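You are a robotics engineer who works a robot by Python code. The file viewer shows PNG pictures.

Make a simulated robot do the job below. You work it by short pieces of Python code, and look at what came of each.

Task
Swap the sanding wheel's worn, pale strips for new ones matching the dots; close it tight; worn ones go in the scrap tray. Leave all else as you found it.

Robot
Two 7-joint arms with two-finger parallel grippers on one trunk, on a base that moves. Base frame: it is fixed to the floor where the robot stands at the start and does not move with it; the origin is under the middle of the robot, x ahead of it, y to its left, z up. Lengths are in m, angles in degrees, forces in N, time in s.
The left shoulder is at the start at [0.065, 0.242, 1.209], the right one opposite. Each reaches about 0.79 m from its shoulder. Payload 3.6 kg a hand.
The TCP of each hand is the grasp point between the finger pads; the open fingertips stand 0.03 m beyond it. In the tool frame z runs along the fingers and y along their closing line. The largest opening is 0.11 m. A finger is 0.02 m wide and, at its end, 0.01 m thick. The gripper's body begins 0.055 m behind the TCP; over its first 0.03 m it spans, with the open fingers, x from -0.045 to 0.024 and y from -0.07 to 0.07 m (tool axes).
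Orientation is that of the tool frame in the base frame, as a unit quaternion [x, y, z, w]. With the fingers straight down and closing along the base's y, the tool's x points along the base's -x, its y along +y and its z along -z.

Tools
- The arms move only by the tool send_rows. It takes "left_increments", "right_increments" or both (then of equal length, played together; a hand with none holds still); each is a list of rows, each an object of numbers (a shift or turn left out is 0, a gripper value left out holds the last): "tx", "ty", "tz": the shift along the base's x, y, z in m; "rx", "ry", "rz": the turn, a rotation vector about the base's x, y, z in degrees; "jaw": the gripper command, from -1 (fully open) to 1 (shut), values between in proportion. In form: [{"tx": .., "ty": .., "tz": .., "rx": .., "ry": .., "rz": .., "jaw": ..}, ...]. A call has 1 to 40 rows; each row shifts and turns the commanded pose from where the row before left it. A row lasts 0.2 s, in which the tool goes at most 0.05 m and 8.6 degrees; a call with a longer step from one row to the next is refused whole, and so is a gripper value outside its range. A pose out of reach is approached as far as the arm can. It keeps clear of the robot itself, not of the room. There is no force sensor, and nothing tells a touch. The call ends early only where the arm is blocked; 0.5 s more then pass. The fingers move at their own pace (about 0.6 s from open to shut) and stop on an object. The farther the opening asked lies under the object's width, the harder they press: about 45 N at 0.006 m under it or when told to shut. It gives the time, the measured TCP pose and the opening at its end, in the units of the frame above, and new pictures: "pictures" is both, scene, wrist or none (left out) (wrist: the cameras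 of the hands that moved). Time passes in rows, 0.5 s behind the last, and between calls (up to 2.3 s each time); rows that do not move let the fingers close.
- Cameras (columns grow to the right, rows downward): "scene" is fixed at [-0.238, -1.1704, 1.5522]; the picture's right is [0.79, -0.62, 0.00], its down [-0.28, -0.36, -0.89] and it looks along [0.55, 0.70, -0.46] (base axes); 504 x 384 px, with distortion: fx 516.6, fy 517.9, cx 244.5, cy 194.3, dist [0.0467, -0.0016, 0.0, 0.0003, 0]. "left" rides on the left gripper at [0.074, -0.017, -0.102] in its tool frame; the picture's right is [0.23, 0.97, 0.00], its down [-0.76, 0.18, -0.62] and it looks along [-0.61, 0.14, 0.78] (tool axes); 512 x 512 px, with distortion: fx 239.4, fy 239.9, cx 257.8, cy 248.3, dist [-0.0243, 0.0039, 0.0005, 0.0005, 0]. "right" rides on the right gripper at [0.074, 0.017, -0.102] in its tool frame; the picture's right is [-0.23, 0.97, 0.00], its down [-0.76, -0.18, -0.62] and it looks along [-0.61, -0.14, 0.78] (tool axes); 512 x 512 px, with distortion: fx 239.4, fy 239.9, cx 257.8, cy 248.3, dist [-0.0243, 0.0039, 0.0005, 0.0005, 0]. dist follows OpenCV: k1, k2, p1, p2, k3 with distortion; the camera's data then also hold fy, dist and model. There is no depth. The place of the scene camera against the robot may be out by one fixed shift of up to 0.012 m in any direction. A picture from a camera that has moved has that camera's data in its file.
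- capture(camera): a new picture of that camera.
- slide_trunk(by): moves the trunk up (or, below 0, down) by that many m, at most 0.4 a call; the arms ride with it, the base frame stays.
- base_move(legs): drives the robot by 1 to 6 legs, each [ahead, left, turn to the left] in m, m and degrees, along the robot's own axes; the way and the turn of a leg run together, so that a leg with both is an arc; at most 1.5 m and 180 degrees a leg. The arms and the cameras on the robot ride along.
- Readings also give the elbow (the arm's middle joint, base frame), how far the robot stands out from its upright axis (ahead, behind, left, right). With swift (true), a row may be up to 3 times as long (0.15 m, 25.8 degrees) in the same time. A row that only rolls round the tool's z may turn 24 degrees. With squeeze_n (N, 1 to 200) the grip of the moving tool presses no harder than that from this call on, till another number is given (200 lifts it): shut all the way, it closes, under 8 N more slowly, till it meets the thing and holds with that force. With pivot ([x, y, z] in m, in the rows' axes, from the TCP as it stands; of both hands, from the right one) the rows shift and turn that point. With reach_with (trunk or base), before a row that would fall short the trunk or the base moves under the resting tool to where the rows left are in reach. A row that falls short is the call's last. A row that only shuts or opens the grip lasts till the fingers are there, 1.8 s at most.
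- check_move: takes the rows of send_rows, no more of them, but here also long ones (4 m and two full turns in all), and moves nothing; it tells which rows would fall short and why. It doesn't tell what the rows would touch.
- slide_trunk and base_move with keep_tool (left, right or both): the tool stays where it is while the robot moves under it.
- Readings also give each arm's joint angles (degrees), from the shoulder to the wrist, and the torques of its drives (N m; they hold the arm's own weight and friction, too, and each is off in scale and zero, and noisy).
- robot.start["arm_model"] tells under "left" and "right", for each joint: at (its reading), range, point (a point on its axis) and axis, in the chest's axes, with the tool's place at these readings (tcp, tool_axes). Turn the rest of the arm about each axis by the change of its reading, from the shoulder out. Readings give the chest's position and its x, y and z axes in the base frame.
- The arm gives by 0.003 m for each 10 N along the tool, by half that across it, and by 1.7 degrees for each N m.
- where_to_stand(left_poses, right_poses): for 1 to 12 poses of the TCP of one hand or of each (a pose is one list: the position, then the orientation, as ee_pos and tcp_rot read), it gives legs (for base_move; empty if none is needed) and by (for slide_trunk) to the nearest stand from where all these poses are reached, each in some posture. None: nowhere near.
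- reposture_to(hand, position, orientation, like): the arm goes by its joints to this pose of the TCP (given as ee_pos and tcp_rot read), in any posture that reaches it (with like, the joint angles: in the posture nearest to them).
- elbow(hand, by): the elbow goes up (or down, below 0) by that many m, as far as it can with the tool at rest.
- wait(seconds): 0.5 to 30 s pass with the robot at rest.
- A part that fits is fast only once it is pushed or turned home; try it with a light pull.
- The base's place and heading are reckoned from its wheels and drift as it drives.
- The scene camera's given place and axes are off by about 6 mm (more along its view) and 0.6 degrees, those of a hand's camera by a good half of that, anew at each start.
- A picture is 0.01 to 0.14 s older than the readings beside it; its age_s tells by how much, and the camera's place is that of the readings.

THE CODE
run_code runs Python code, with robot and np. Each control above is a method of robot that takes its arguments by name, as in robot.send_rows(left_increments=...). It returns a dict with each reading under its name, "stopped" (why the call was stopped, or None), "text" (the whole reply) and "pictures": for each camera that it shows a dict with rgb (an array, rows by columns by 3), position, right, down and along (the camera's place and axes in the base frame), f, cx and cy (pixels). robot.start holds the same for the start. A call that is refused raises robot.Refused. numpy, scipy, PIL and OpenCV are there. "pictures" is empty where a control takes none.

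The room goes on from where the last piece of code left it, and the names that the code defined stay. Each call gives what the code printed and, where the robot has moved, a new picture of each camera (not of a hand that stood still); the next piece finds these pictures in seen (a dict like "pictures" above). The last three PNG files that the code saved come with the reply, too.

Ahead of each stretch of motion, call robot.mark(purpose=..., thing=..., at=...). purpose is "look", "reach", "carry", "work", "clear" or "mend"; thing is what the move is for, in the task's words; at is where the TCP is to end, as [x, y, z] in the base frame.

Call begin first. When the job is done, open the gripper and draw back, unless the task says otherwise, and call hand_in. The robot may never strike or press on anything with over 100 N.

Request:
begin()

```text
The code runs in /workdir/runs/start0.
clock: 0.0
left_ee_pos: [0.3478, -0.0198, 1.1588]
left_tcp_rot: [0.0, 1.0, 0.0, 0.0]
left_width: 0.11
left_joint angles: [131.3, 10.0, -97.6, 105.6, 151.7, -96.8, 120.0]
left_joint torques: [12.11, 2.75, 5.91, -3.05, 0.11, 0.05, 0.0]
left_elbow: [0.3269, 0.2677, 1.3831]
right_ee_pos: [0.1794, -0.5795, 1.1793]
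right_tcp_rot: [0.001, 1.0, -0.001, 0.001]
right_width: 0.1099
right_joint angles: [111.1, 16.7, 65.4, 110.5, 22.4, 130.7, -0.1]
right_joint torques: [9.37, -2.56, -6.11, -1.75, 0.05, -0.02, -0.01]
right_elbow: [0.3445, -0.3573, 1.2907]
trunk travel left (down, up): [-0.325, 0.438]
robot x, y, heading: [0.0004, -0.001, -0.0]
stands out: [0.415, 0.28, 0.324, 0.65]
chest position: [0.0456, 0.0004, 1.2115]
chest axes: [[0.992, 0.0, -0.1264], [0.0, 1.0, 0.0002], [0.1264, -0.0002, 0.992]]
at 0 s; pictures: scene, right, left
```

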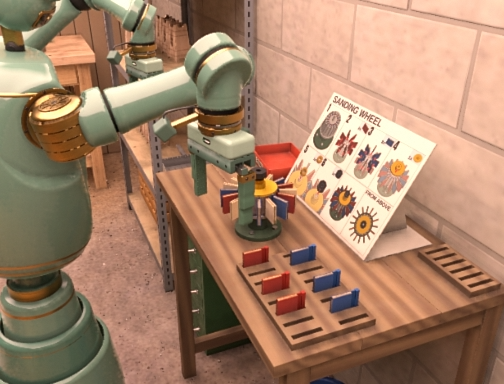

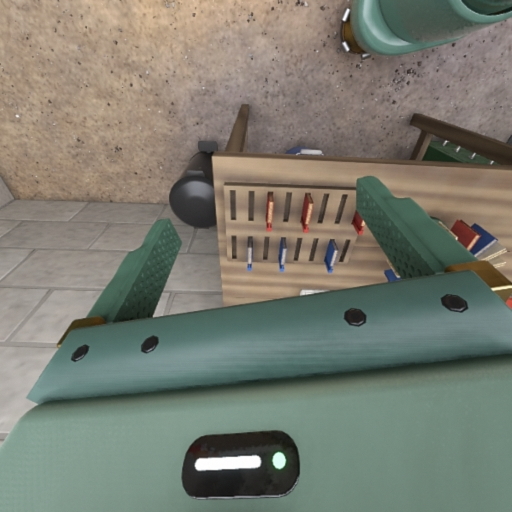

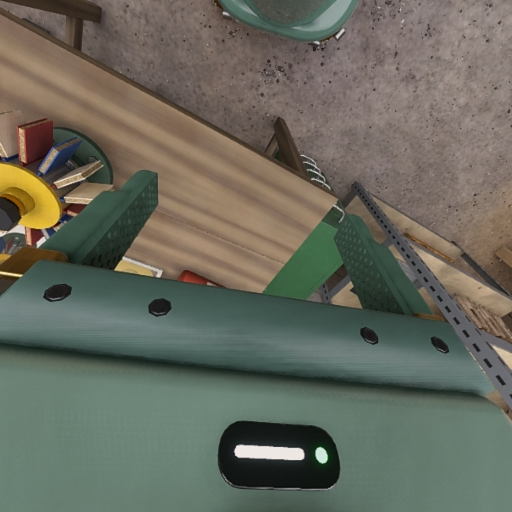

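```python
import cv2, json
from PIL import Image
S=robot.start
print(S.keys())
print(S['text'] if 'text' in S else '')
P=S['pictures']
for k,v in P.items():
    print(k,{a:(b if a!='rgb' else b.shape) for a,b in v.items()})
def crop(rgb,box,scale,name):
    x0,y0,x1,y1=box
    im=Image.fromarray(rgb[y0:y1,x0:x1]).resize((int((x1-x0)*scale),int((y1-y0)*scale)),Image.LANCZOS)
    im.save(name)
crop(P['scene']['rgb'],(270,80,450,270),6,'a.png')
crop(P['scene']['rgb'],(190,130,350,270),7,'b.png')
crop(P['scene']['rgb'],(220,220,504,384),4,'c.png')
print(json.dumps(S['arm_model'])[:3000])
```

```text
dict_keys(['stopped', 'text', 'clock', 'left_ee_pos', 'left_tcp_rot', 'left_width', 'left_joint angles', 'left_joint torques', 'left_elbow', 'right_ee_pos', 'right_tcp_rot', 'right_width', 'right_joint angles', 'right_joint torques', 'right_elbow', 'trunk travel left (down, up)', 'robot x, y, heading', 'stands out', 'chest position', 'chest axes', 'pictures', 'arm_model'])
clock: 0.0
left_ee_pos: [0.3478, -0.0198, 1.1588]
left_tcp_rot: [0.0, 1.0, 0.0, 0.0]
left_width: 0.11
left_joint angles: [131.3, 10.0, -97.6, 105.6, 151.7, -96.8, 120.0]
left_joint torques: [12.11, 2.75, 5.91, -3.05, 0.11, 0.05, 0.0]
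left_elbow: [0.3269, 0.2677, 1.3831]
right_ee_pos: [0.1794, -0.5795, 1.1793]
right_tcp_rot: [0.001, 1.0, -0.001, 0.001]
right_width: 0.1099
right_joint angles: [111.1, 16.7, 65.4, 110.5, 22.4, 130.7, -0.1]
right_joint torques: [9.37, -2.56, -6.11, -1.75, 0.05, -0.02, -0.01]
right_elbow: [0.3445, -0.3573, 1.2907]
trunk travel left (down, up): [-0.325, 0.438]
robot x, y, heading: [0.0004, -0.001, -0.0]
stands out: [0.415, 0.28, 0.324, 0.65]
chest position: [0.0456, 0.0004, 1.2115]
chest axes: [[0.992, 0.0, -0.1264], [0.0, 1.0, 0.0002], [0.1264, -0.0002, 0.992]]
scene {'position': array([-0.238 , -1.1704,  1.5522]), 'right': array([ 0.7868, -0.6172,  0.    ]), 'down': array([-0.2817, -0.3591, -0.8898]), 'along': array([ 0.5492,  0.7001, -0.4564]), 'f': 516.6, 'cx': 244.5, 'cy': 194.3, 'fy': 517.9, 'dist': array([ 0.0467, -0.0016,  0.    ,  0.0003,  0.    ]), 'model': 'radial', 'age_s': 0.07, 'rgb': (384, 504, 3)}
right {'position': array([ 0.1033, -0.5626,  1.2809]), 'right': array([ 0.2284,  0.9736, -0.0024]), 'down': array([ 0.7614, -0.177 ,  0.6238]), 'along': array([ 0.6068, -0.1443, -0.7817]), 'f': 239.4, 'cx': 257.8, 'cy': 248.3, 'fy': 239.9, 'dist': array([-0.0243,  0.0039,  0.0005,  0.0005,  0.    ]), 'model': 'radial', 'age_s': 0.049, 'rgb': (512, 512, 3)}
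left {'position': array([ 0.2734, -0.0356,  1.2623]), 'right': array([-2.274e-01,  9.738e-01,  6.000e-04]), 'down': array([0.7613, 0.1774, 0.6238]), 'along': array([ 0.6072,  0.1424, -0.7817]), 'f': 239.4, 'cx': 257.8, 'cy': 248.3, 'fy': 239.9, 'dist': array([-0.0243,  0.0039,  0.0005,  0.0005,  0.    ]), 'model': 'radial', 'age_s': 0.044, 'rgb': (512, 512, 3)}
{"left": {"at": [131.32, 10.03, -97.61, 105.65, 151.72, -96.8, 120.01], "range": [[-66.0, 170.0], [-23.0, 147.0], [-147.0, 147.0], [2.0, 144.0], [-164.0, 164.0], [-164.0, 164.0], [-172.0, 172.0]], "point": [[0.0194, 0.1739, 0.0002], [0.0194, 0.2419, 0.0002], [0.0886, 0.2583, 0.061], [0.2564, 0.2679, 0.2035], [0.2798, 0.1741, 0.207], [0.2817, -0.0191, 0.1755], [0.2886, -0.0191, 0.1209]], "axis": [[0.0, -1.0, 0.0002], [-0.6605, 0.0002, 0.7508], [-0.7393, -0.1743, -0.6504], [0.6374, 0.1303, -0.7594], [-0.0097, 0.9869, 0.1613], [-0.807, 0.4334, 0.4012], [-0.1265, 0.0002, 0.992]], "slides": [false, false, false, false, false, false, false], "tcp": [0.3057, -0.0192, -0.013], "tool_axes": [[-0.992, 0.0002, -0.1265], [0.0002, 1.0, -0.0002], [0.1265, -0.0002, -0.992]]}, "right": {"at": [111.08, 16.72, 65.37, 110.5, 22.45, 130.71, -0.05], "range": [[-66.0, 170.0], [-23.0, 147.0], [-147.0, 147.0], [2.0, 144.0], [-164.0, 164.0], [-164.0, 164.0], [-172.0, 172.0]], "point": [[0.0194, -0.1734, 0.0002], [0.0194, -0.2415, 0.0003], [0.103, -0.2684, 0.0325], [0.2867, -0.3566, 0.1165], [0.2442, -0.4392, 0.1432], [0.1106, -0.5792, 0.1736], [0.1176, -0.5793, 0.1191]], "axis": [[0.0, -1.0, 0.0002], [0.3601, -0.0002, -0.9329], [0.8935, -0.2877, 0.3449], [0.2154, -0.3994, -0.8911], [-0.6821, -0.7146, 0.1554], [0.0623, -0.8669, -0.4945], [0.1263, -0.002, -0.992]], "slides": [false, false, false, false, false, false, false], "tcp": [0.1346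, -0.5795, -0.0148], "tool_axes": [[-0.992, -0.0001, -0.1263], [0.0002, 1.0, -0.002], [0.1263, -0.002, -0.992]]}}
at 0 s; pictures: a.png, b.png, c.png
```

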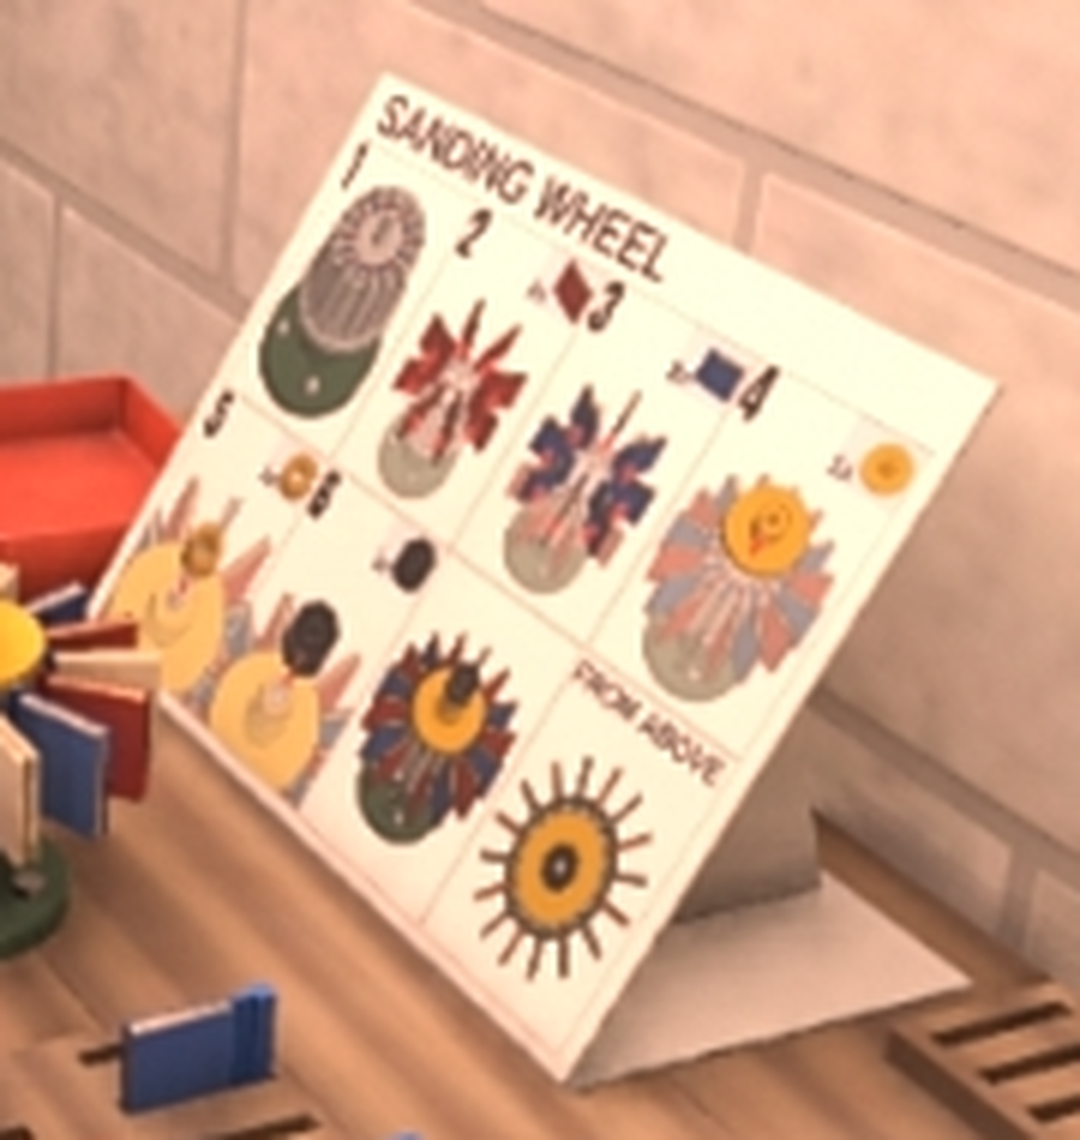

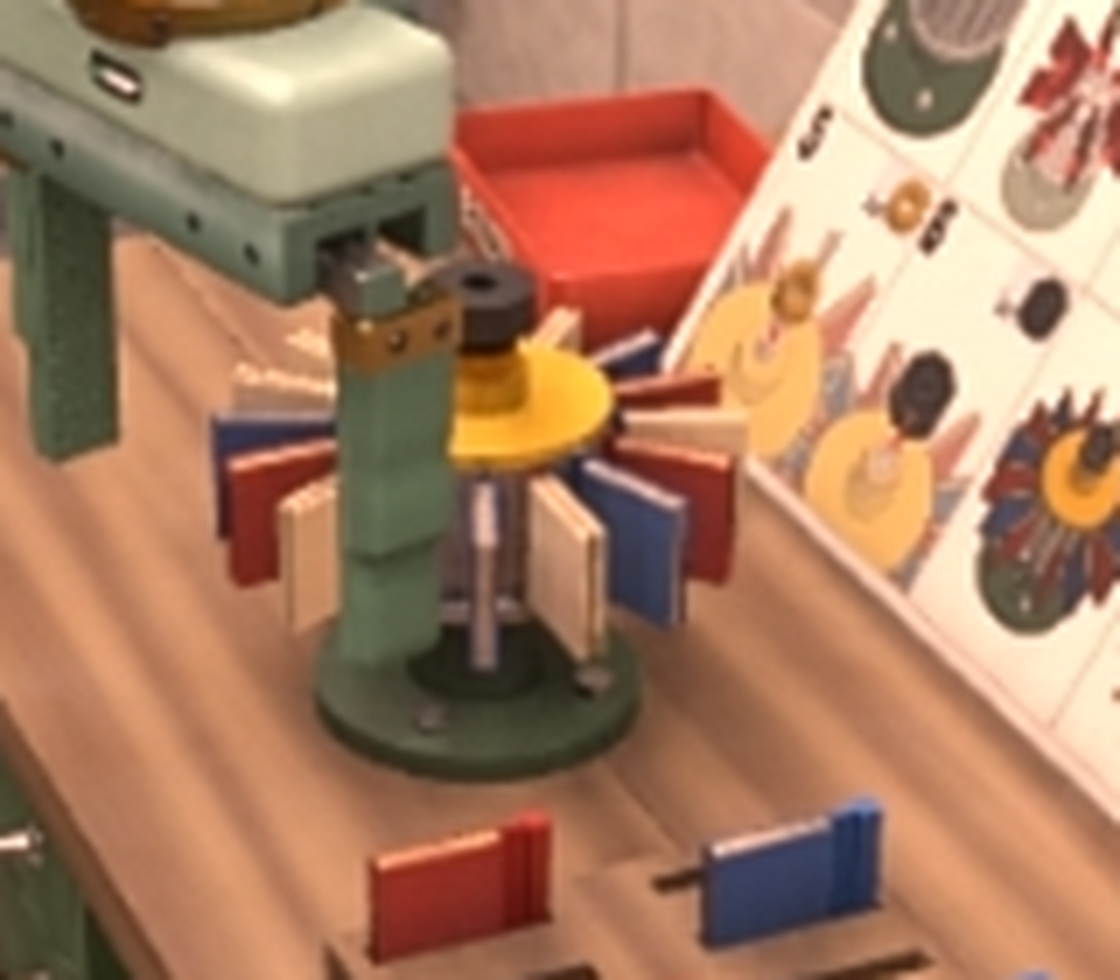

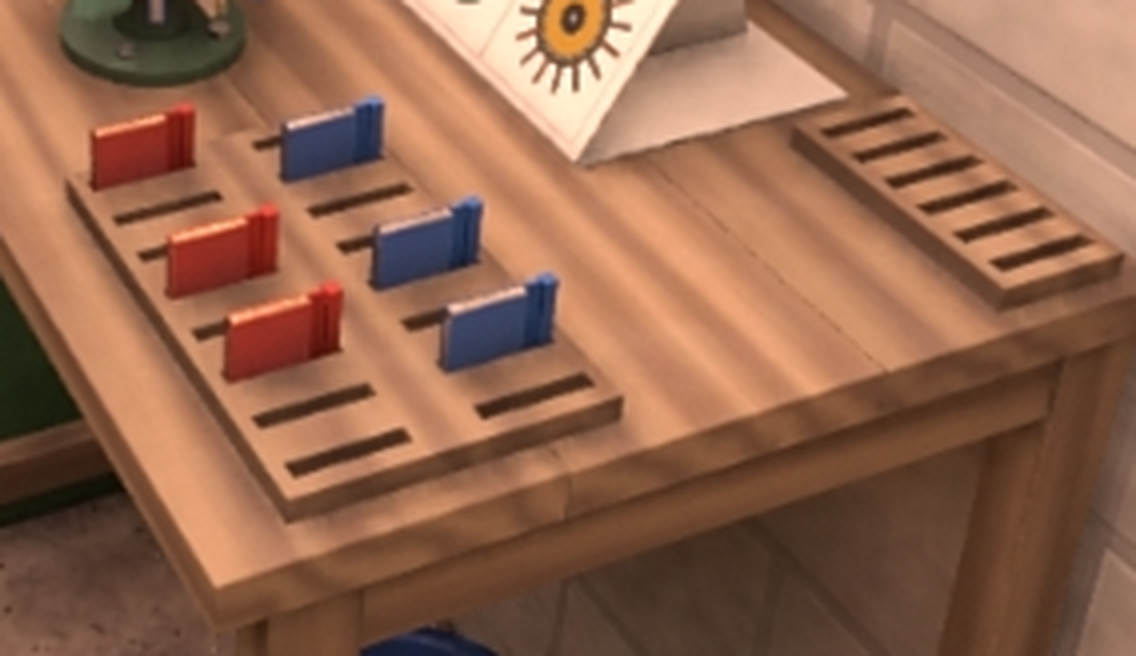

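```python
from scipy.spatial.transform import Rotation as Rot
from scipy.optimize import least_squares
def K_of(c): return np.array([[c['f'],0,c['cx']],[0,c['fy'],c['cy']],[0,0,1.]])
def Rm(c): return np.array([c['right'],c['down'],c['along']],float)
def ray(c,uv):
    p=cv2.undistortPoints(np.array([[uv]],float),K_of(c),np.array(c['dist'],float))[0,0]
    d=Rm(c).T@np.array([p[0],p[1],1.]); return np.array(c['position'],float),d/np.linalg.norm(d)
def proj(c,X):
    X=np.atleast_2d(np.array(X,float)); Y=(X-c['position'])@Rm(c).T
    uv,_=cv2.projectPoints(Y,np.zeros(3),np.zeros(3),K_of(c),np.array(c['dist'],float)); return uv[:,0,:]
def onz(c,uv,z):
    o,d=ray(c,uv); return o+d*(z-o[2])/d[2]
def tri(*obs):
    A=np.zeros((3,3));b=np.zeros(3);rs=[]
    for c,uv in obs:
        o,d=ray(c,uv);M=np.eye(3)-np.outer(d,d);A+=M;b+=M@o;rs.append((o,M))
    X=np.linalg.solve(A,b); return X,[round(float(np.linalg.norm(M@(X-o))),4) for o,M in rs]
np.set_printoptions(precision=4,suppress=True,linewidth=150)
P0=P
crop(P['right']['rgb'],(200,140,400,310),6,'a.png')
crop(P['left']['rgb'],(0,90,200,300),5,'b.png')
crop(P['right']['rgb'],(400,180,512,320),7,'c.png')
```

```text
at 0 s; pictures: a.png, b.png, c.png
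```

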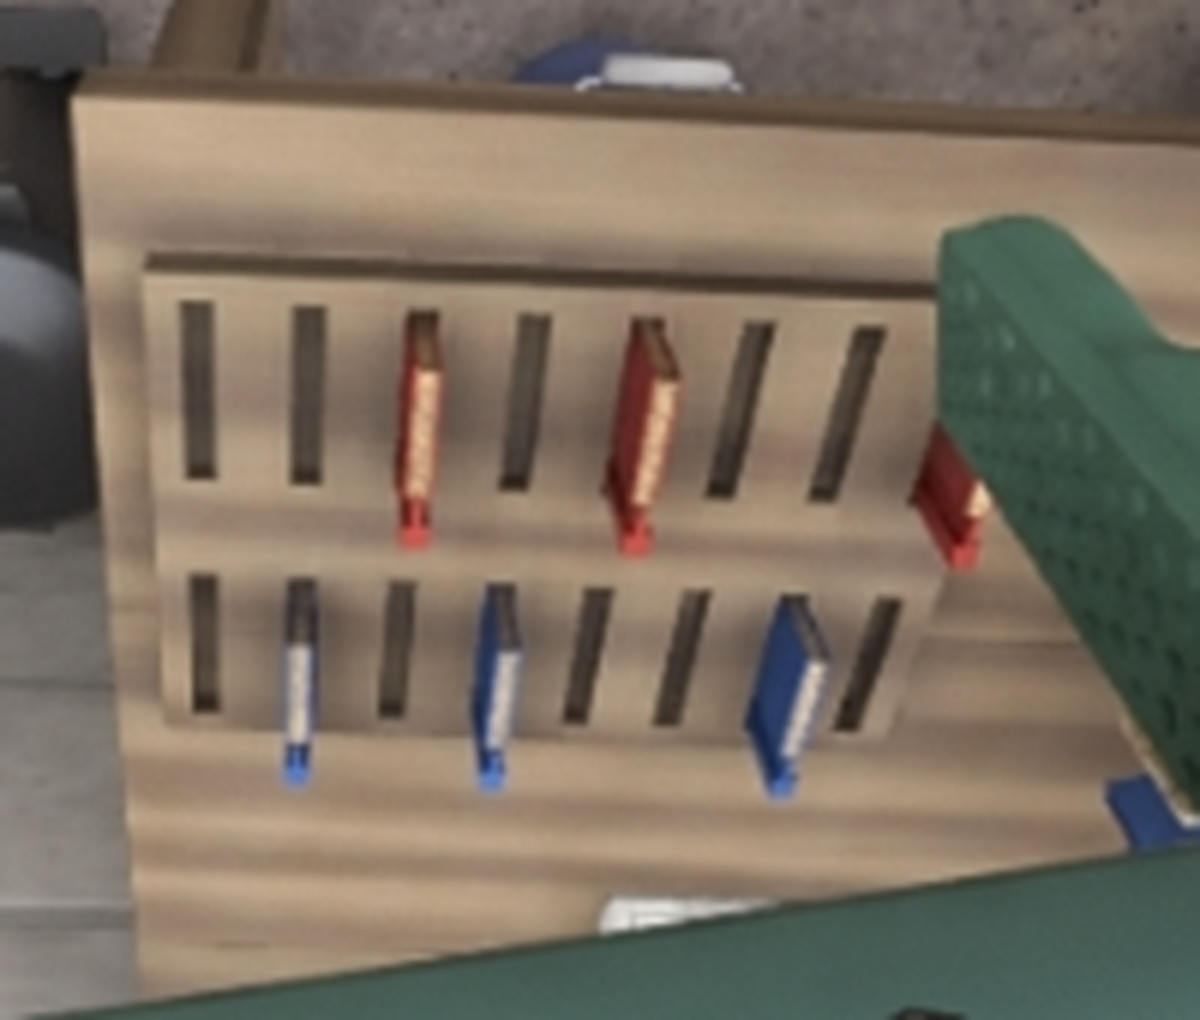

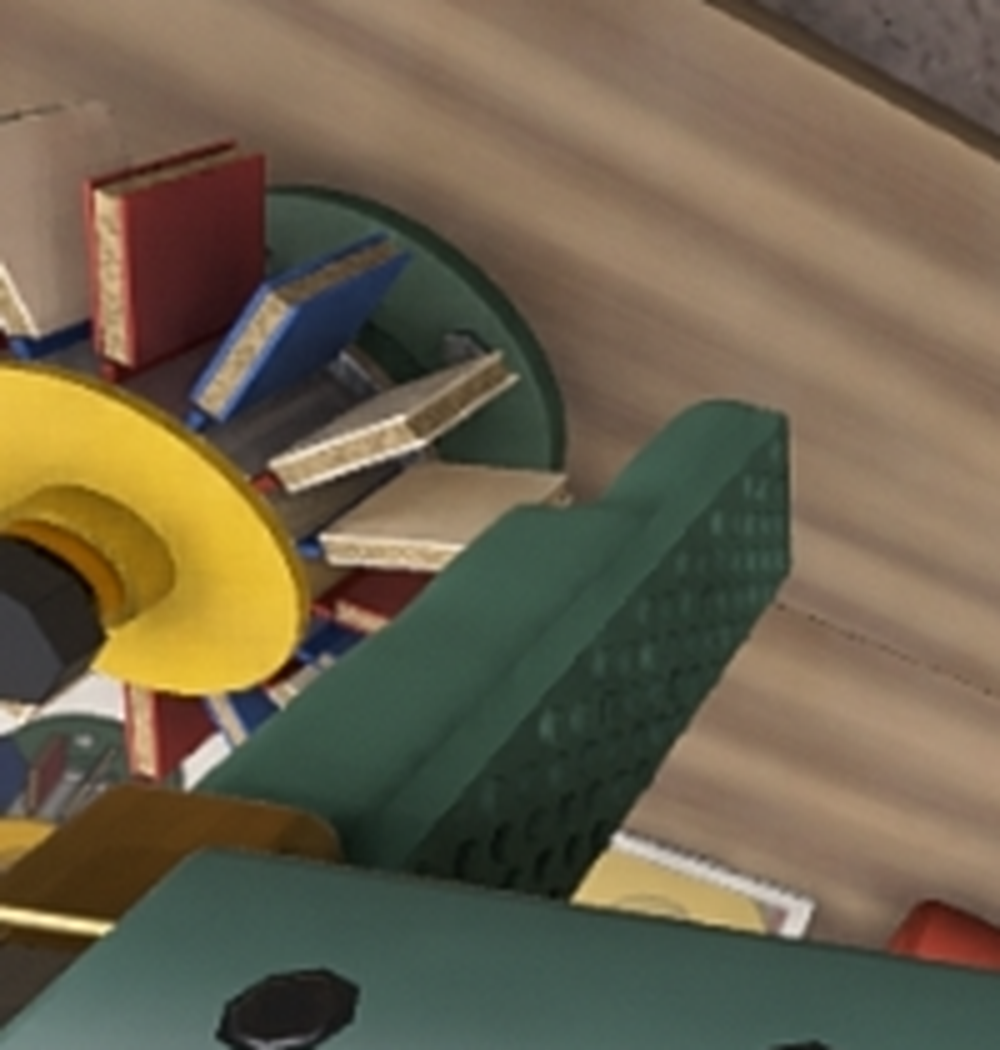

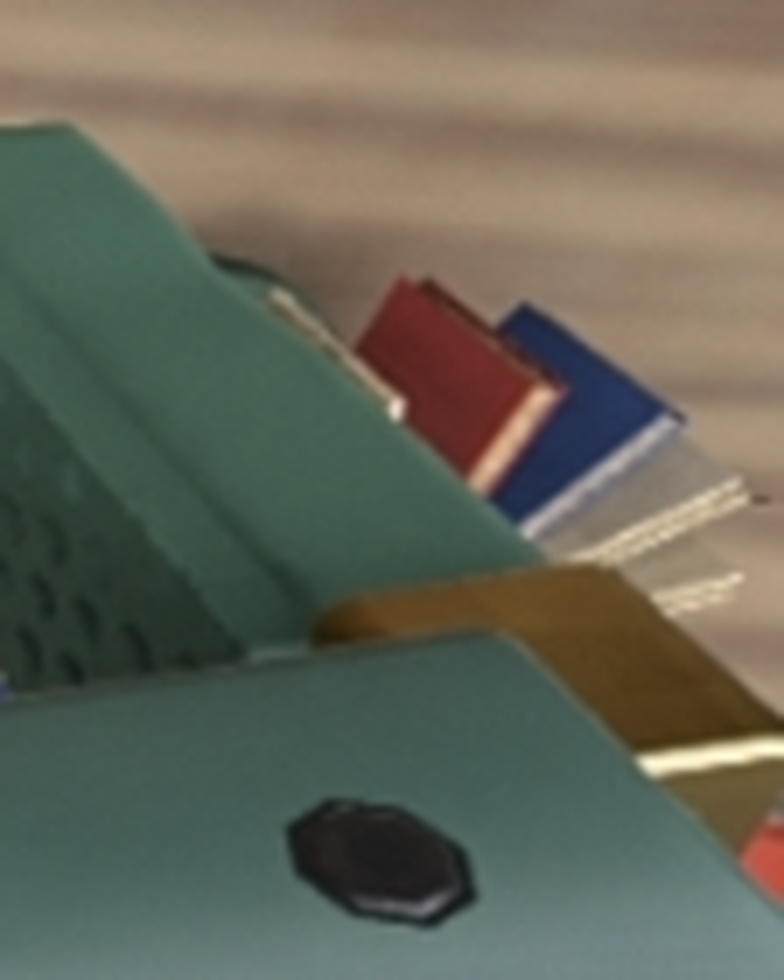

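```python
def U(x0,y0,s): return lambda X,Y:(x0+(X+.5)/s-.5,y0+(Y+.5)/s-.5)
sc=U(220,220,4); ra=U(200,140,6); sb=U(190,130,7); lb=U(0,90,5); rc=U(400,180,7)
cs,cr,cl=P0['scene'],P0['right'],P0['left']
for n,a,b in [('r1',(415,538),(331,288)),('r2',(636,545),(267,210)),('r3',(960,555),(183,109)),('b1',(296,775),(546,278)),('b2',(491,780),(470,203)),('b3',(781,788),(372,101)),('tabc',(75,97),(218,588)),('rackc',(145,270),(288,502)),('rackc2',(165,722),(620,398))]:
    print(n,tri((cr,ra(*a)),(cs,sc(*b))))
# wheel red strip outer top corner
print('red outer top',tri((cl,lb(108,187)),(cs,sb(232,460)),(cr,rc(550,390))))
print('red outer bot',tri((cl,lb(248,148)),(cs,sb(238,585)),(cr,rc(415,280))))
print('blue outer top',tri((cl,lb(280,295)),(cs,sb(213,418)),(cr,rc(675,418))))
```

```text
r1 (array([ 0.3486, -0.6007,  0.9212]), [0.0038, 0.0038])
r2 (array([ 0.3652, -0.5359,  0.9231]), [0.004, 0.004])
r3 (array([ 0.3888, -0.441 ,  0.9264]), [0.0041, 0.0041])
b1 (array([ 0.4365, -0.6604,  0.9211]), [0.0042, 0.0042])
b2 (array([ 0.4537, -0.5949,  0.9212]), [0.0039, 0.0039])
b3 (array([ 0.4796, -0.4971,  0.9229]), [0.0045, 0.0045])
tabc (array([ 0.2156, -0.6708,  0.8659]), [0.0038, 0.0038])
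rackc (array([ 0.2636, -0.6636,  0.8816]), [0.0037, 0.0037])
rackc2 (array([ 0.4352, -0.7118,  0.8819]), [0.0044, 0.0044])
red outer top (array([ 0.3905, -0.2768,  0.983 ]), [0.0055, 0.0081, 0.003])
red outer bot (array([ 0.391 , -0.2776,  0.9362]), [0.0046, 0.0073, 0.0028])
blue outer top (array([ 0.4062, -0.2453,  0.9824]), [0.0043, 0.0071, 0.0031])
at 0 s; pictures: none, as the robot has not moved
```

```python
print('base centre',onz(cs,sb(478,685),0.878), onz(cs,sb(315,690),0.878), onz(cs,sb(642,685),0.878))
for z in (1.0,1.01,1.02,1.03,1.04,1.05): print(z,onz(cs,sb(482,283),z),onz(cl,lb(-20,640),z))
print('cover', [onz(cs,sb(612,400),z) for z in (0.99,1.0)])
print('cover L',[onz(cl,lb(*p),0.99) for p in [(0,362),(150,400),(260,500),(305,620),(250,688),(140,685)]])
for n,p in [('tray far l',(455,113)),('far r',(705,90)),('near l',(540,280))]:
    print(n,onz(cs,sb(*p),0.90))
print('tray left cam',onz(cl,lb(935,905),0.90),tri((cl,lb(935,905)),(cs,sb(540,280))))
sa=U(270,80,6)
print('manual bottom R',onz(cs,sa(565,1082),0.866),'bottom L',onz(cs,sa(85,615),0.866), tri((cl,lb(812,903)),(cs,sa(85,615))))
for p in [(218,588),(1136,275)]: print('table',onz(cs,sc(*p),0.866))
print('table far left',onz(cs,(157,173),0.866),onz(cl,(337,196),0.866),onz(cl,(265,292),0.866))
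for p in [(795,125),(895,92),(1120,255),(1003,290)]: print('rack2',onz(cs,sc(*p),0.88))
```

```text
base centre [ 0.4864 -0.302   0.878 ] [ 0.4377 -0.2682  0.878 ] [ 0.5333 -0.3387  0.878 ]
1.0 [ 0.5392 -0.2378  1.    ] [ 0.5047 -0.3319  1.    ]
1.01 [ 0.5251 -0.2547  1.01  ] [ 0.4959 -0.3206  1.01  ]
1.02 [ 0.5111 -0.2716  1.02  ] [ 0.4871 -0.3093  1.02  ]
1.03 [ 0.497  -0.2885  1.03  ] [ 0.4782 -0.298   1.03  ]
1.04 [ 0.4829 -0.3054  1.04  ] [ 0.4694 -0.2867  1.04  ]
1.05 [ 0.4688 -0.3222  1.05  ] [ 0.4606 -0.2754  1.05  ]
cover [array([ 0.5264, -0.3252,  0.99  ]), array([ 0.5128, -0.3403,  1.    ])]
cover L [array([ 0.4285, -0.3053,  0.99  ]), array([ 0.4307, -0.2738,  0.99  ]), array([ 0.4524, -0.2554,  0.99  ]), array([ 0.4869, -0.2536,  0.99  ]), array([ 0.5138, -0.2747,  0.99  ]), array([ 0.5197, -0.3049,  0.99  ])]
tray far l [0.7954 0.0917 0.9   ]
far r [0.9108 0.0393 0.9   ]
near l [ 0.7018 -0.0821  0.9   ]
tray left cam [ 0.6468 -0.1014  0.9   ] (array([ 0.6677, -0.1056,  0.9033]), [0.0171, 0.0171])
manual bottom R [ 0.6001 -0.5517  0.866 ] bottom L [ 0.7322 -0.1276  0.866 ] (array([ 0.6922, -0.1617,  0.8816]), [0.0105, 0.0105])
table [ 0.2197 -0.6714  0.866 ]
table [ 0.7515 -0.8025  0.866 ]
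table far left [0.461  0.1686 0.866 ] [0.431  0.1487 0.866 ] [0.7119 0.0854 0.866 ]
rack2 [ 0.7123 -0.6178  0.88  ]
rack2 [ 0.7897 -0.6327  0.88  ]
rack2 [ 0.7412 -0.7963  0.88  ]
rack2 [ 0.6654 -0.7753  0.88  ]
at 0 s; pictures: none, as the robot has not moved
```

```python
R0=Rot.from_quat([0,1,0,0])
def RY(yaw): return Rot.from_euler('z',yaw,degrees=True)*R0
last=dict(S)
def pose(h): return np.array(last[h+'_ee_pos'],float),Rot.from_quat(last[h+'_tcp_rot'])
def yaw_of(R):
    x=R.as_matrix()[:,0]; return float(np.degrees(np.arctan2(-x[1],-x[0])))
def row(d,rv=(0,0,0),jaw=None):
    r=dict(tx=float(d[0]),ty=float(d[1]),tz=float(d[2]),rx=float(rv[0]),ry=float(rv[1]),rz=float(rv[2]))
    if jaw is not None: r['jaw']=float(jaw)
    return r
p,R=pose('right')
for yaw in (-170,-120,0,120,170):
    r=robot.check_move(right_increments=[row(np.array([0.474,-0.30,1.10])-p),row((0,0,0),(0,0,yaw))])
    print(yaw,r['text'])
r=robot.check_move(right_increments=[row(np.array([0.474,-0.30,1.10])-p),row(np.array([0.75,-0.03,1.0])-[0.474,-0.30,1.10])]);print(r)
p,R=pose('left')
r=robot.check_move(left_increments=[row(np.array([0.75,-0.03,1.0])-p)]);print(r['text'])
r=robot.check_move(left_increments=[row(np.array([0.474,-0.37,1.0])-p)]);print(r['text'])
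```

```text
-170 right hand would fall short: row 2 (row 2: joint 2, 7 at its end (1 is at the shoulder); short by 0.002 m and 112.0 degrees; another posture of the arm reaches the last pose; with reach_with the robot looks for a place from which the rows are in reach)
-120 right hand would fall short: row 2 (row 2: joint 2, 7 at its end (1 is at the shoulder); short by 0.002 m and 61.0 degrees; another posture of the arm reaches the last pose; with reach_with the robot looks for a place from which the rows are in reach)
0 every row is in reach
120 every row is in reach
170 every row is in reach
{'stopped': None, 'text': 'right hand would fall short: row 2 (row 2: joint 2, 3 at its end (1 is at the shoulder); short by 0.373 m and 0.0 degrees; no clear posture reaches the last pose from here; it does with the base 0.2 m ahead and 0.0 to the left; with reach_with the robot looks for a place from which the rows are in reach)', 'right hand would fall short': 'row 2 (row 2: joint 2, 3 at its end (1 is at the shoulder); short by 0.373 m and 0.0 degrees; no clear posture reaches the last pose from here; it does with the base 0.2 m ahead and 0.0 to the left; with reach_with the robot looks for a place from which the rows are in reach)', 'pictures': {}}
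left hand would fall short: row 1 (row 1: the arm is stretched; short by 0.155 m and 0.0 degrees; no clear posture reaches the last pose from here; it does with the base 0.2 m ahead and 0.0 to the left; with reach_with the robot looks for a place from which the rows are in reach)
left hand would fall short: row 1 (row 1: joint 2 at its end (1 is at the shoulder); short by 0.206 m and 0.0 degrees; no clear posture reaches the last pose from here; it does with the base 0.0 m ahead and -0.2 to the left and the trunk moved by -0.15; with reach_with the robot looks for a place from which the rows are in reach)
at 0 s; pictures: scene
```

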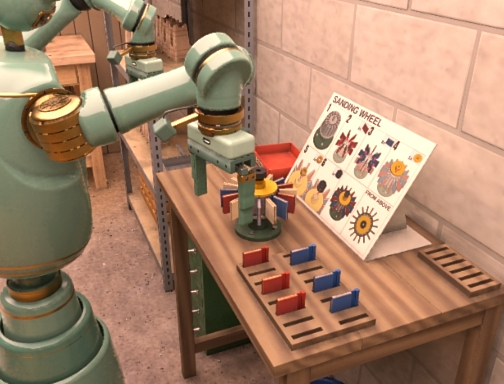

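```python
AM=S['arm_model']
def rotm(a,t):
    K=np.array([[0,-a[2],a[1]],[a[2],0,-a[0]],[-a[1],a[0],0]]); return np.eye(3)+np.sin(t)*K+(1-np.cos(t))*K@K
ARM={}
for h in ('left','right'):
    m=AM[h]; ax=np.array(m['axis']); ax/=np.linalg.norm(ax,axis=1)[:,None]
    ARM[h]=dict(q0=np.array(m['at']),rng=np.array(m['range']),pt=np.array(m['point']),ax=ax,tcp=np.array(m['tcp']),T=Rot.from_matrix(np.array(m['tool_axes']).T).as_matrix())
def fk(h,q):
    A=ARM[h]; R=np.eye(3); t=np.zeros(3); pts=[];axs=[]
    for i in range(7):
        p=R@A['pt'][i]+t; a=R@A['ax'][i]; pts.append(p);axs.append(a)
        Q=rotm(a,np.radians(q[i]-A['q0'][i])); R=Q@R; t=Q@(t-p)+p
    return R@A['tcp']+t,R@A['T'],np.array(pts),np.array(axs)
def chest(r=None):
    r=r or last; return np.array(r['chest position']),np.array(r['chest axes']).T
def chest_at(x,y,hd,dz=0):
    cp,cR=chest(S); Z=rotm([0,0,1],np.radians(hd)); return Z@cp+[x,y,dz],Z@cR
def ik(h,q,p,R,ch,it=40,null=0.0):
    cp,cR=ch; p=cR.T@(p-cp); R=cR.T@R; q=np.array(q,float); rng=ARM[h]['rng']
    for k in range(it):
        P_,R_,pts,axs=fk(h,q)
        e=np.r_[p-P_,0.2*Rot.from_matrix(R@R_.T).as_rotvec()]
        if np.linalg.norm(e)<2e-4 and k>3: break
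        J=np.vstack([np.cross(axs,P_-pts).T,0.2*axs.T])
        mid=rng.mean(1);hw=(rng[:,1]-rng[:,0])/2; u=(q-mid)/hw
        w=np.clip(1-u**8,0.02,1)
        Jp=(w[:,None]*J.T)@np.linalg.inv(J@(w[:,None]*J.T)+1e-4*np.eye(6))
        dq=Jp@e+null*(np.eye(7)-Jp@J)@(-u**5)*(k<3)
        dq*=min(1,0.2/max(1e-9,np.abs(dq).max()))
        q=np.clip(q+np.degrees(dq),rng[:,0],rng[:,1])
    return q,float(np.linalg.norm(e))
for h in ARM:
    P_,R_,pts,axs=fk(h,ARM[h]['q0']); print(h,np.linalg.norm(pts[3]-pts[1]),np.linalg.norm(pts[5]-pts[3]),np.linalg.norm(P_-pts[5]))
def track(h,q,way,ch,null=0.1):
    out=[]
    for (p0,y0),(p1,y1) in zip(way[:-1],way[1:]):
        p0=np.array(p0);p1=np.array(p1)
        n=int(max(np.linalg.norm(p1-p0)/0.04,abs(y1-y0)/12))+1;em=0
        for s in np.linspace(0,1,n+1)[1:]:
            q,e=ik(h,q,p0+(p1-p0)*s,RY(y0+(y1-y0)*s).as_matrix(),ch,null=null);em=max(em,e)
        out.append((q,em))
    return out
for q,e in track('right',ARM['right']['q0'],[(S['right_ee_pos'],0),((0.474,-0.3,1.1),0),((0.474,-0.3,1.1),-58),((0.474,-0.3,1.1),200)],chest(S)): print(q.round(0),e)
Wc=np.array([0.474,-0.30])
def qd(y): return list(RY(y).as_quat())
ps=[[0.474,-0.3,1.05]+qd(0),[0.54,-0.3,1.0]+qd(180),[0.41,-0.655,0.93]+qd(-15),[0.33,-0.59,0.93]+qd(-15),[0.75,-0.05,0.94]+qd(0)]
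print(robot.where_to_stand(right_poses=ps)['text'])
print(robot.where_to_stand(right_poses=ps[:4],left_poses=[ps[0],ps[1],[0.474,-0.37,1.0]+qd(90),ps[4]])['text'])
```

```text
left 0.3133303209075049 0.2894703611770988 0.19002173559885197
right 0.31336837747290325 0.28952094915567 0.18992274745274723
[ 83. -23.  55. 104.  20. 164.  40.] 0.09966633973604969
[ 83. -23.  55. 104.  20. 164.  98.] 0.09972569474492333
[  83.  -23.   55.  104.   20.  164. -160.] 0.09995629874399187
legs: [[0.075, -0.075, 0.0], [0.0, 0.0, 30.0]]
by: -0.2
legs: [[0.225, -0.15, 0.0], [0.0, 0.0, -30.0]]
by: 0.1
at 0 s; pictures: scene
```

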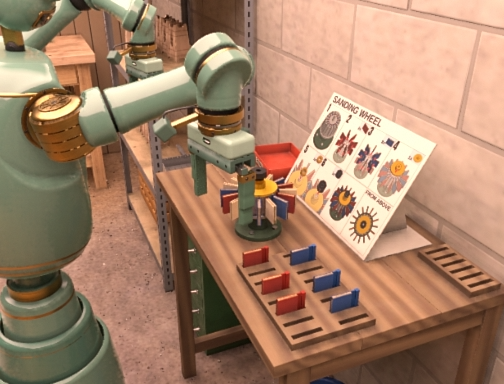

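```python
print('base edge',[onz(cl,p,z) for p in [(290,42),(340,25),(225,15)] for z in (0.1,)],[onz(cr,p,0.1) for p in [(352,25),(385,53),(440,42)]])
print('shelf foot',onz(cl,(355,185),0.0),onz(cs,(172,285),0.0),tri((cl,(355,185)),(cs,(172,288))))
print('table legs',onz(cl,(280,120),0.0),onz(cs,(190,375),0.0),onz(cr,(245,106),0.0),onz(cr,(412,120),0))
rs=np.random.RandomState(0)
def sols(h,p,R,ch,n=40):
    rng=ARM[h]['rng'];out=[]
    for i in range(n):
        q,e=ik(h,rs.uniform(rng[:,0],rng[:,1])*0.8+0.2*rng.mean(1),np.array(p),R,ch,it=60)
        if e<1e-3:
            el=ch[1]@fk(h,q)[2][3]+ch[0]; out.append((q,el))
    return out
ch=chest_at(0.03,-0.10,35)
for p,y in [((0.474,-0.3,1.05),60),((0.73,-0.06,0.97),30),((0.40,-0.655,0.93),165)]:
    print(p,y)
    for q,el in sorted(sols('right',p,RY(y).as_matrix(),ch),key=lambda a:(a[0][5]>0,a[0][2])): print('  ',q.round(0),el.round(2))
```

```text
base edge [array([0.1943, 0.0694, 0.1   ]), array([0.1069, 0.2304, 0.1   ]), array([ 0.1756, -0.1773,  0.1   ])] [array([ 0.0805, -0.2062,  0.1   ]), array([ 0.1917, -0.0813,  0.1   ]), array([0.2025, 0.1207, 0.1   ])]
shelf foot [0.6897 0.6212 0.    ] [0.7508 0.6657 0.    ] (array([0.6874, 0.586 , 0.0553]), [0.0171, 0.0171])
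table legs [0.4718 0.1198 0.    ] [0.5106 0.1288 0.    ] [ 0.257  -0.6636  0.    ] [ 0.4939  0.109  -0.    ]
(0.474, -0.3, 1.05) 60
   [  96.  109.  -81.  141.  134. -116.   45.] [ 0.33 -0.55  1.22]
   [ 24. 135. -38. 141. 128. -59.  11.] [ 0.32 -0.47  1.42]
   [ 13. 147. -37. 141. 135. -42.  -4.] [ 0.33 -0.41  1.46]
   [ 13. 147. -37. 141. 135. -42.  -4.] [ 0.33 -0.41  1.46]
   [ 13. 147. -37. 141. 135. -42.  -4.] [ 0.33 -0.41  1.46]
   [ 13. 147. -37. 141. 135. -42.  -4.] [ 0.33 -0.41  1.46]
   [ 13. 147. -37. 141. 135. -43.  -4.] [ 0.33 -0.41  1.46]
   [ -30.   66.   57.  141.  157. -155.   74.] [ 0.35 -0.53  1.12]
   [ -33.   67.   59.  141.  153. -151.   70.] [ 0.35 -0.53  1.12]
   [ -34.   67.   60.  141.  152. -149.   69.] [ 0.35 -0.53  1.13]
   [ -37.   68.   62.  141.  150. -146.   66.] [ 0.35 -0.54  1.13]
   [  75.  -15.   65.  141.  -16. -164.  -72.] [ 0.43 -0.05  1.1 ]
   [  75.  -15.   65.  141.  -16. -164.  -72.] [ 0.43 -0.05  1.1 ]
   [  76.  -15.   66.  141.  -19. -160.  -75.] [ 0.43 -0.05  1.11]
   [  78.  -16.   68.  141.  -27. -152.  -82.] [ 0.43 -0.04  1.12]
   [  92.  -20.   78.  141.  -51. -125. -101.] [ 0.42 -0.02  1.19]
   [ -62.   71.   81.  141.  140. -128.   53.] [ 0.34 -0.55  1.18]
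   [ -66.   71.   84.  141.  138. -125.   51.] [ 0.34 -0.55  1.18]
   [ 162.    0.  131.  141. -129.  -33. -102.] [ 0.36 -0.19  1.48]
   [  73.  112.  -64.  141. -114.  103.  153.] [ 0.33 -0.55  1.26]
   [ 13. 147. -37. 141. -67.  42. 154.] [ 0.33 -0.41  1.46]
   [ 20. 139. -37. 141. -78.  53. 159.] [ 0.32 -0.45  1.43]
   [ 75. -15.  65. 141.  16. 164. -40.] [ 0.43 -0.05  1.1 ]
   [ 75. -15.  65. 141.  16. 164. -40.] [ 0.43 -0.05  1.1 ]
   [ 80. -17.  69. 141.  29. 148. -26.] [ 0.43 -0.04  1.13]
   [108. -22.  91. 141.  50. 101.   5.] [ 0.41 -0.02  1.26]
   [150.  -9. 123. 141.  48.  48.  40.] [ 0.37 -0.13  1.45]
   [154.  -6. 126. 141.  45.  42.  47.] [ 0.37 -0.15  1.46]
   [156.  -4. 127. 141.  43.  40.  50.] [ 0.37 -0.16  1.47]
   [170.   8. 135. 141.  11.  26.  88.] [ 0.35 -0.25  1.5 ]
   [170.   8. 135. 141.  11.  26.  88.] [ 0.35 -0.25  1.5 ]
(0.73, -0.06, 0.97) 30
   [ 116.   31. -147.   60.  152.  -73.   35.] [ 0.53 -0.23  1.28]
   [ 116.   32. -146.   60.  152.  -74.   35.] [ 0.53 -0.23  1.28]
   [ 114.   35. -138.   60.  146.  -78.   39.] [ 0.53 -0.24  1.26]
   [  90.   42.  -87.   60.  119. -104.   56.] [ 0.53 -0.27  1.18]
   [  84.   41.  -75.   60.  114. -111.   58.] [ 0.53 -0.27  1.16]
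   [  67.   31.  -32.   60.   98. -137.   65.] [ 0.51 -0.24  1.09]
   [  64.   25.  -19.   60.   91. -146.   66.] [ 0.5  -0.22  1.08]
   [  63.    7.   15.   60.   57. -156.   53.] [ 0.47 -0.14  1.06]
   [  67.   -0.   30.   60.   33. -149.   38.] [ 0.46 -0.11  1.07]
   [  67.   -1.   30.   60.   32. -148.   37.] [ 0.46 -0.11  1.07]
   [  68.   -3.   36.   60.   22. -144.   31.] [ 0.45 -0.1   1.08]
   [-65. 147.  37.  60. 149. -75.  37.] [ 0.53 -0.24  1.27]
   [-66. 146.  41.  60. 146. -77.  39.] [ 0.53 -0.24  1.27]
   [  77.  -11.   58.   60.  -13. -127.   10.] [ 0.44 -0.06  1.12]
   [  82.  -14.   69.   60.  -28. -119.    3.] [ 0.44 -0.05  1.14]
   [ 98. -15. 103.  60. -69. -95. -11.] [ 0.45 -0.04  1.21]
   [104. -13. 115.  60. -83. -87. -13.] [ 0.45 -0.05  1.23]
   [  88.   42.  -83.   60. -130.  107.  169.] [ 0.53 -0.27  1.17]
   [  76.   38.  -56.   60. -157.  122.  158.] [ 0.52 -0.26  1.13]
   [ 65.  27. -23.  60. 159. 144. 133.] [ 0.5  -0.22  1.08]
   [ 63.  11.   9.  60. 111. 157. 103.] [ 0.48 -0.16  1.06]
   [ 63.  10.   9.  60. 110. 157. 103.] [ 0.48 -0.16  1.06]
   [ 63.  10.  10.  60. 108. 157. 102.] [ 0.47 -0.15  1.06]
   [ 64.   6.  17.  60. 102. 156.  99.] [ 0.47 -0.14  1.06]
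   [ 65.   2.  24.  60.  96. 152.  97.] [ 0.46 -0.12  1.07]
   [ 69.  -4.  38.  60.  87. 143.  97.] [ 0.45 -0.09  1.08]
   [ 82. -13.  69.  60.  71. 120. 102.] [ 0.44 -0.05  1.14]
   [ 92. -15.  91.  60.  61. 104. 108.] [ 0.44 -0.04  1.18]
(0.4, -0.655, 0.93) 165
   [  65.  137. -112.   97.  130.  -53. -171.] [ 0.21 -0.56  1.31]
   [  68.  137. -112.   97.  127.  -56. -169.] [ 0.2  -0.56  1.3 ]
   [  84.  142. -109.   97.  118.  -73. -159.] [ 0.16 -0.56  1.25]
   [  18.  125. -107.   97. -164.  -32.  131.] [ 0.35 -0.5   1.36]
   [ -14.  121.  -98.   97. -119.  -43.  103.] [ 0.42 -0.47  1.34]
   [ -15.  121.  -97.   97. -118.  -44.  103.] [ 0.42 -0.46  1.34]
   [ -25.  121.  -94.   97. -108.  -49.   99.] [ 0.44 -0.45  1.32]
   [-63. 122. -80.  97. -78. -73.  98.] [ 0.49 -0.41  1.25]
   [ -31.   28.   92.   97.  117. -164. -124.] [ 0.19 -0.49  1.  ]
   [ -31.   28.   92.   97.  117. -164. -124.] [ 0.19 -0.49  1.  ]
   [ -31.   28.   92.   97.  117. -164. -124.] [ 0.19 -0.49  1.  ]
   [100.  56. 105.  97. -65. -85. 102.] [ 0.5  -0.4   1.21]
   [ 97.  56. 106.  97. -62. -88. 103.] [ 0.5 -0.4  1.2]
   [  34.   40.  110.   97.   28. -162.  168.] [ 0.42 -0.39  1.01]
   [  38.   41.  111.   97.   16. -153.  158.] [ 0.43 -0.39  1.02]
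   [  60.   47.  112.   97.  -23. -124.  126.] [ 0.48 -0.38  1.08]
   [  55.   46.  112.   97.  -17. -129.  131.] [ 0.48 -0.38  1.07]
   [  59.  135. -112.   97.  -70.   48.  -21.] [ 0.23 -0.55  1.33]
   [  71.  138. -111.   97.  -86.   59.  -18.] [ 0.19 -0.56  1.29]
   [  33.  128. -110.   97.  -28.   33.  -44.] [ 0.3  -0.52  1.36]
   [  21.  126. -108.   97.   -7.   32.  -60.] [ 0.34 -0.51  1.36]
   [  99.  146. -106.   97. -120.   90.  -25.] [ 0.14 -0.56  1.19]
   [ -66.   31.   79.   97. -140.  109.  -36.] [ 0.13 -0.55  1.13]
   [170.  59.  81.  97.  35.  41. -96.] [ 0.41 -0.47  1.34]
   [170.  59.  81.  97.  36.  41. -96.] [ 0.41 -0.47  1.34]
   [170.  59.  81.  97.  36.  41. -96.] [ 0.41 -0.47  1.34]
   [ -50.   29.   84.   97. -164.  130.  -53.] [ 0.14 -0.53  1.07]
   [-35.  28.  90.  97. 164. 153. -79.] [ 0.18 -0.5   1.02]
   [-31.  28.  91.  97. 150. 163. -91.] [ 0.19 -0.49  1.  ]
   [-31.  28.  91.  97. 150. 163. -92.] [ 0.19 -0.49  1.  ]
   [ 141.   60.   92.   97.   54.   58. -114.] [ 0.46 -0.44  1.3 ]
   [ 115.   58.  101.   97.   62.   75. -123.] [ 0.49 -0.41  1.25]
   [  33.   40.  110.   97.   63.  164. -158.] [ 0.42 -0.39  1.  ]
at 0 s; pictures: none, as the robot has not moved
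```

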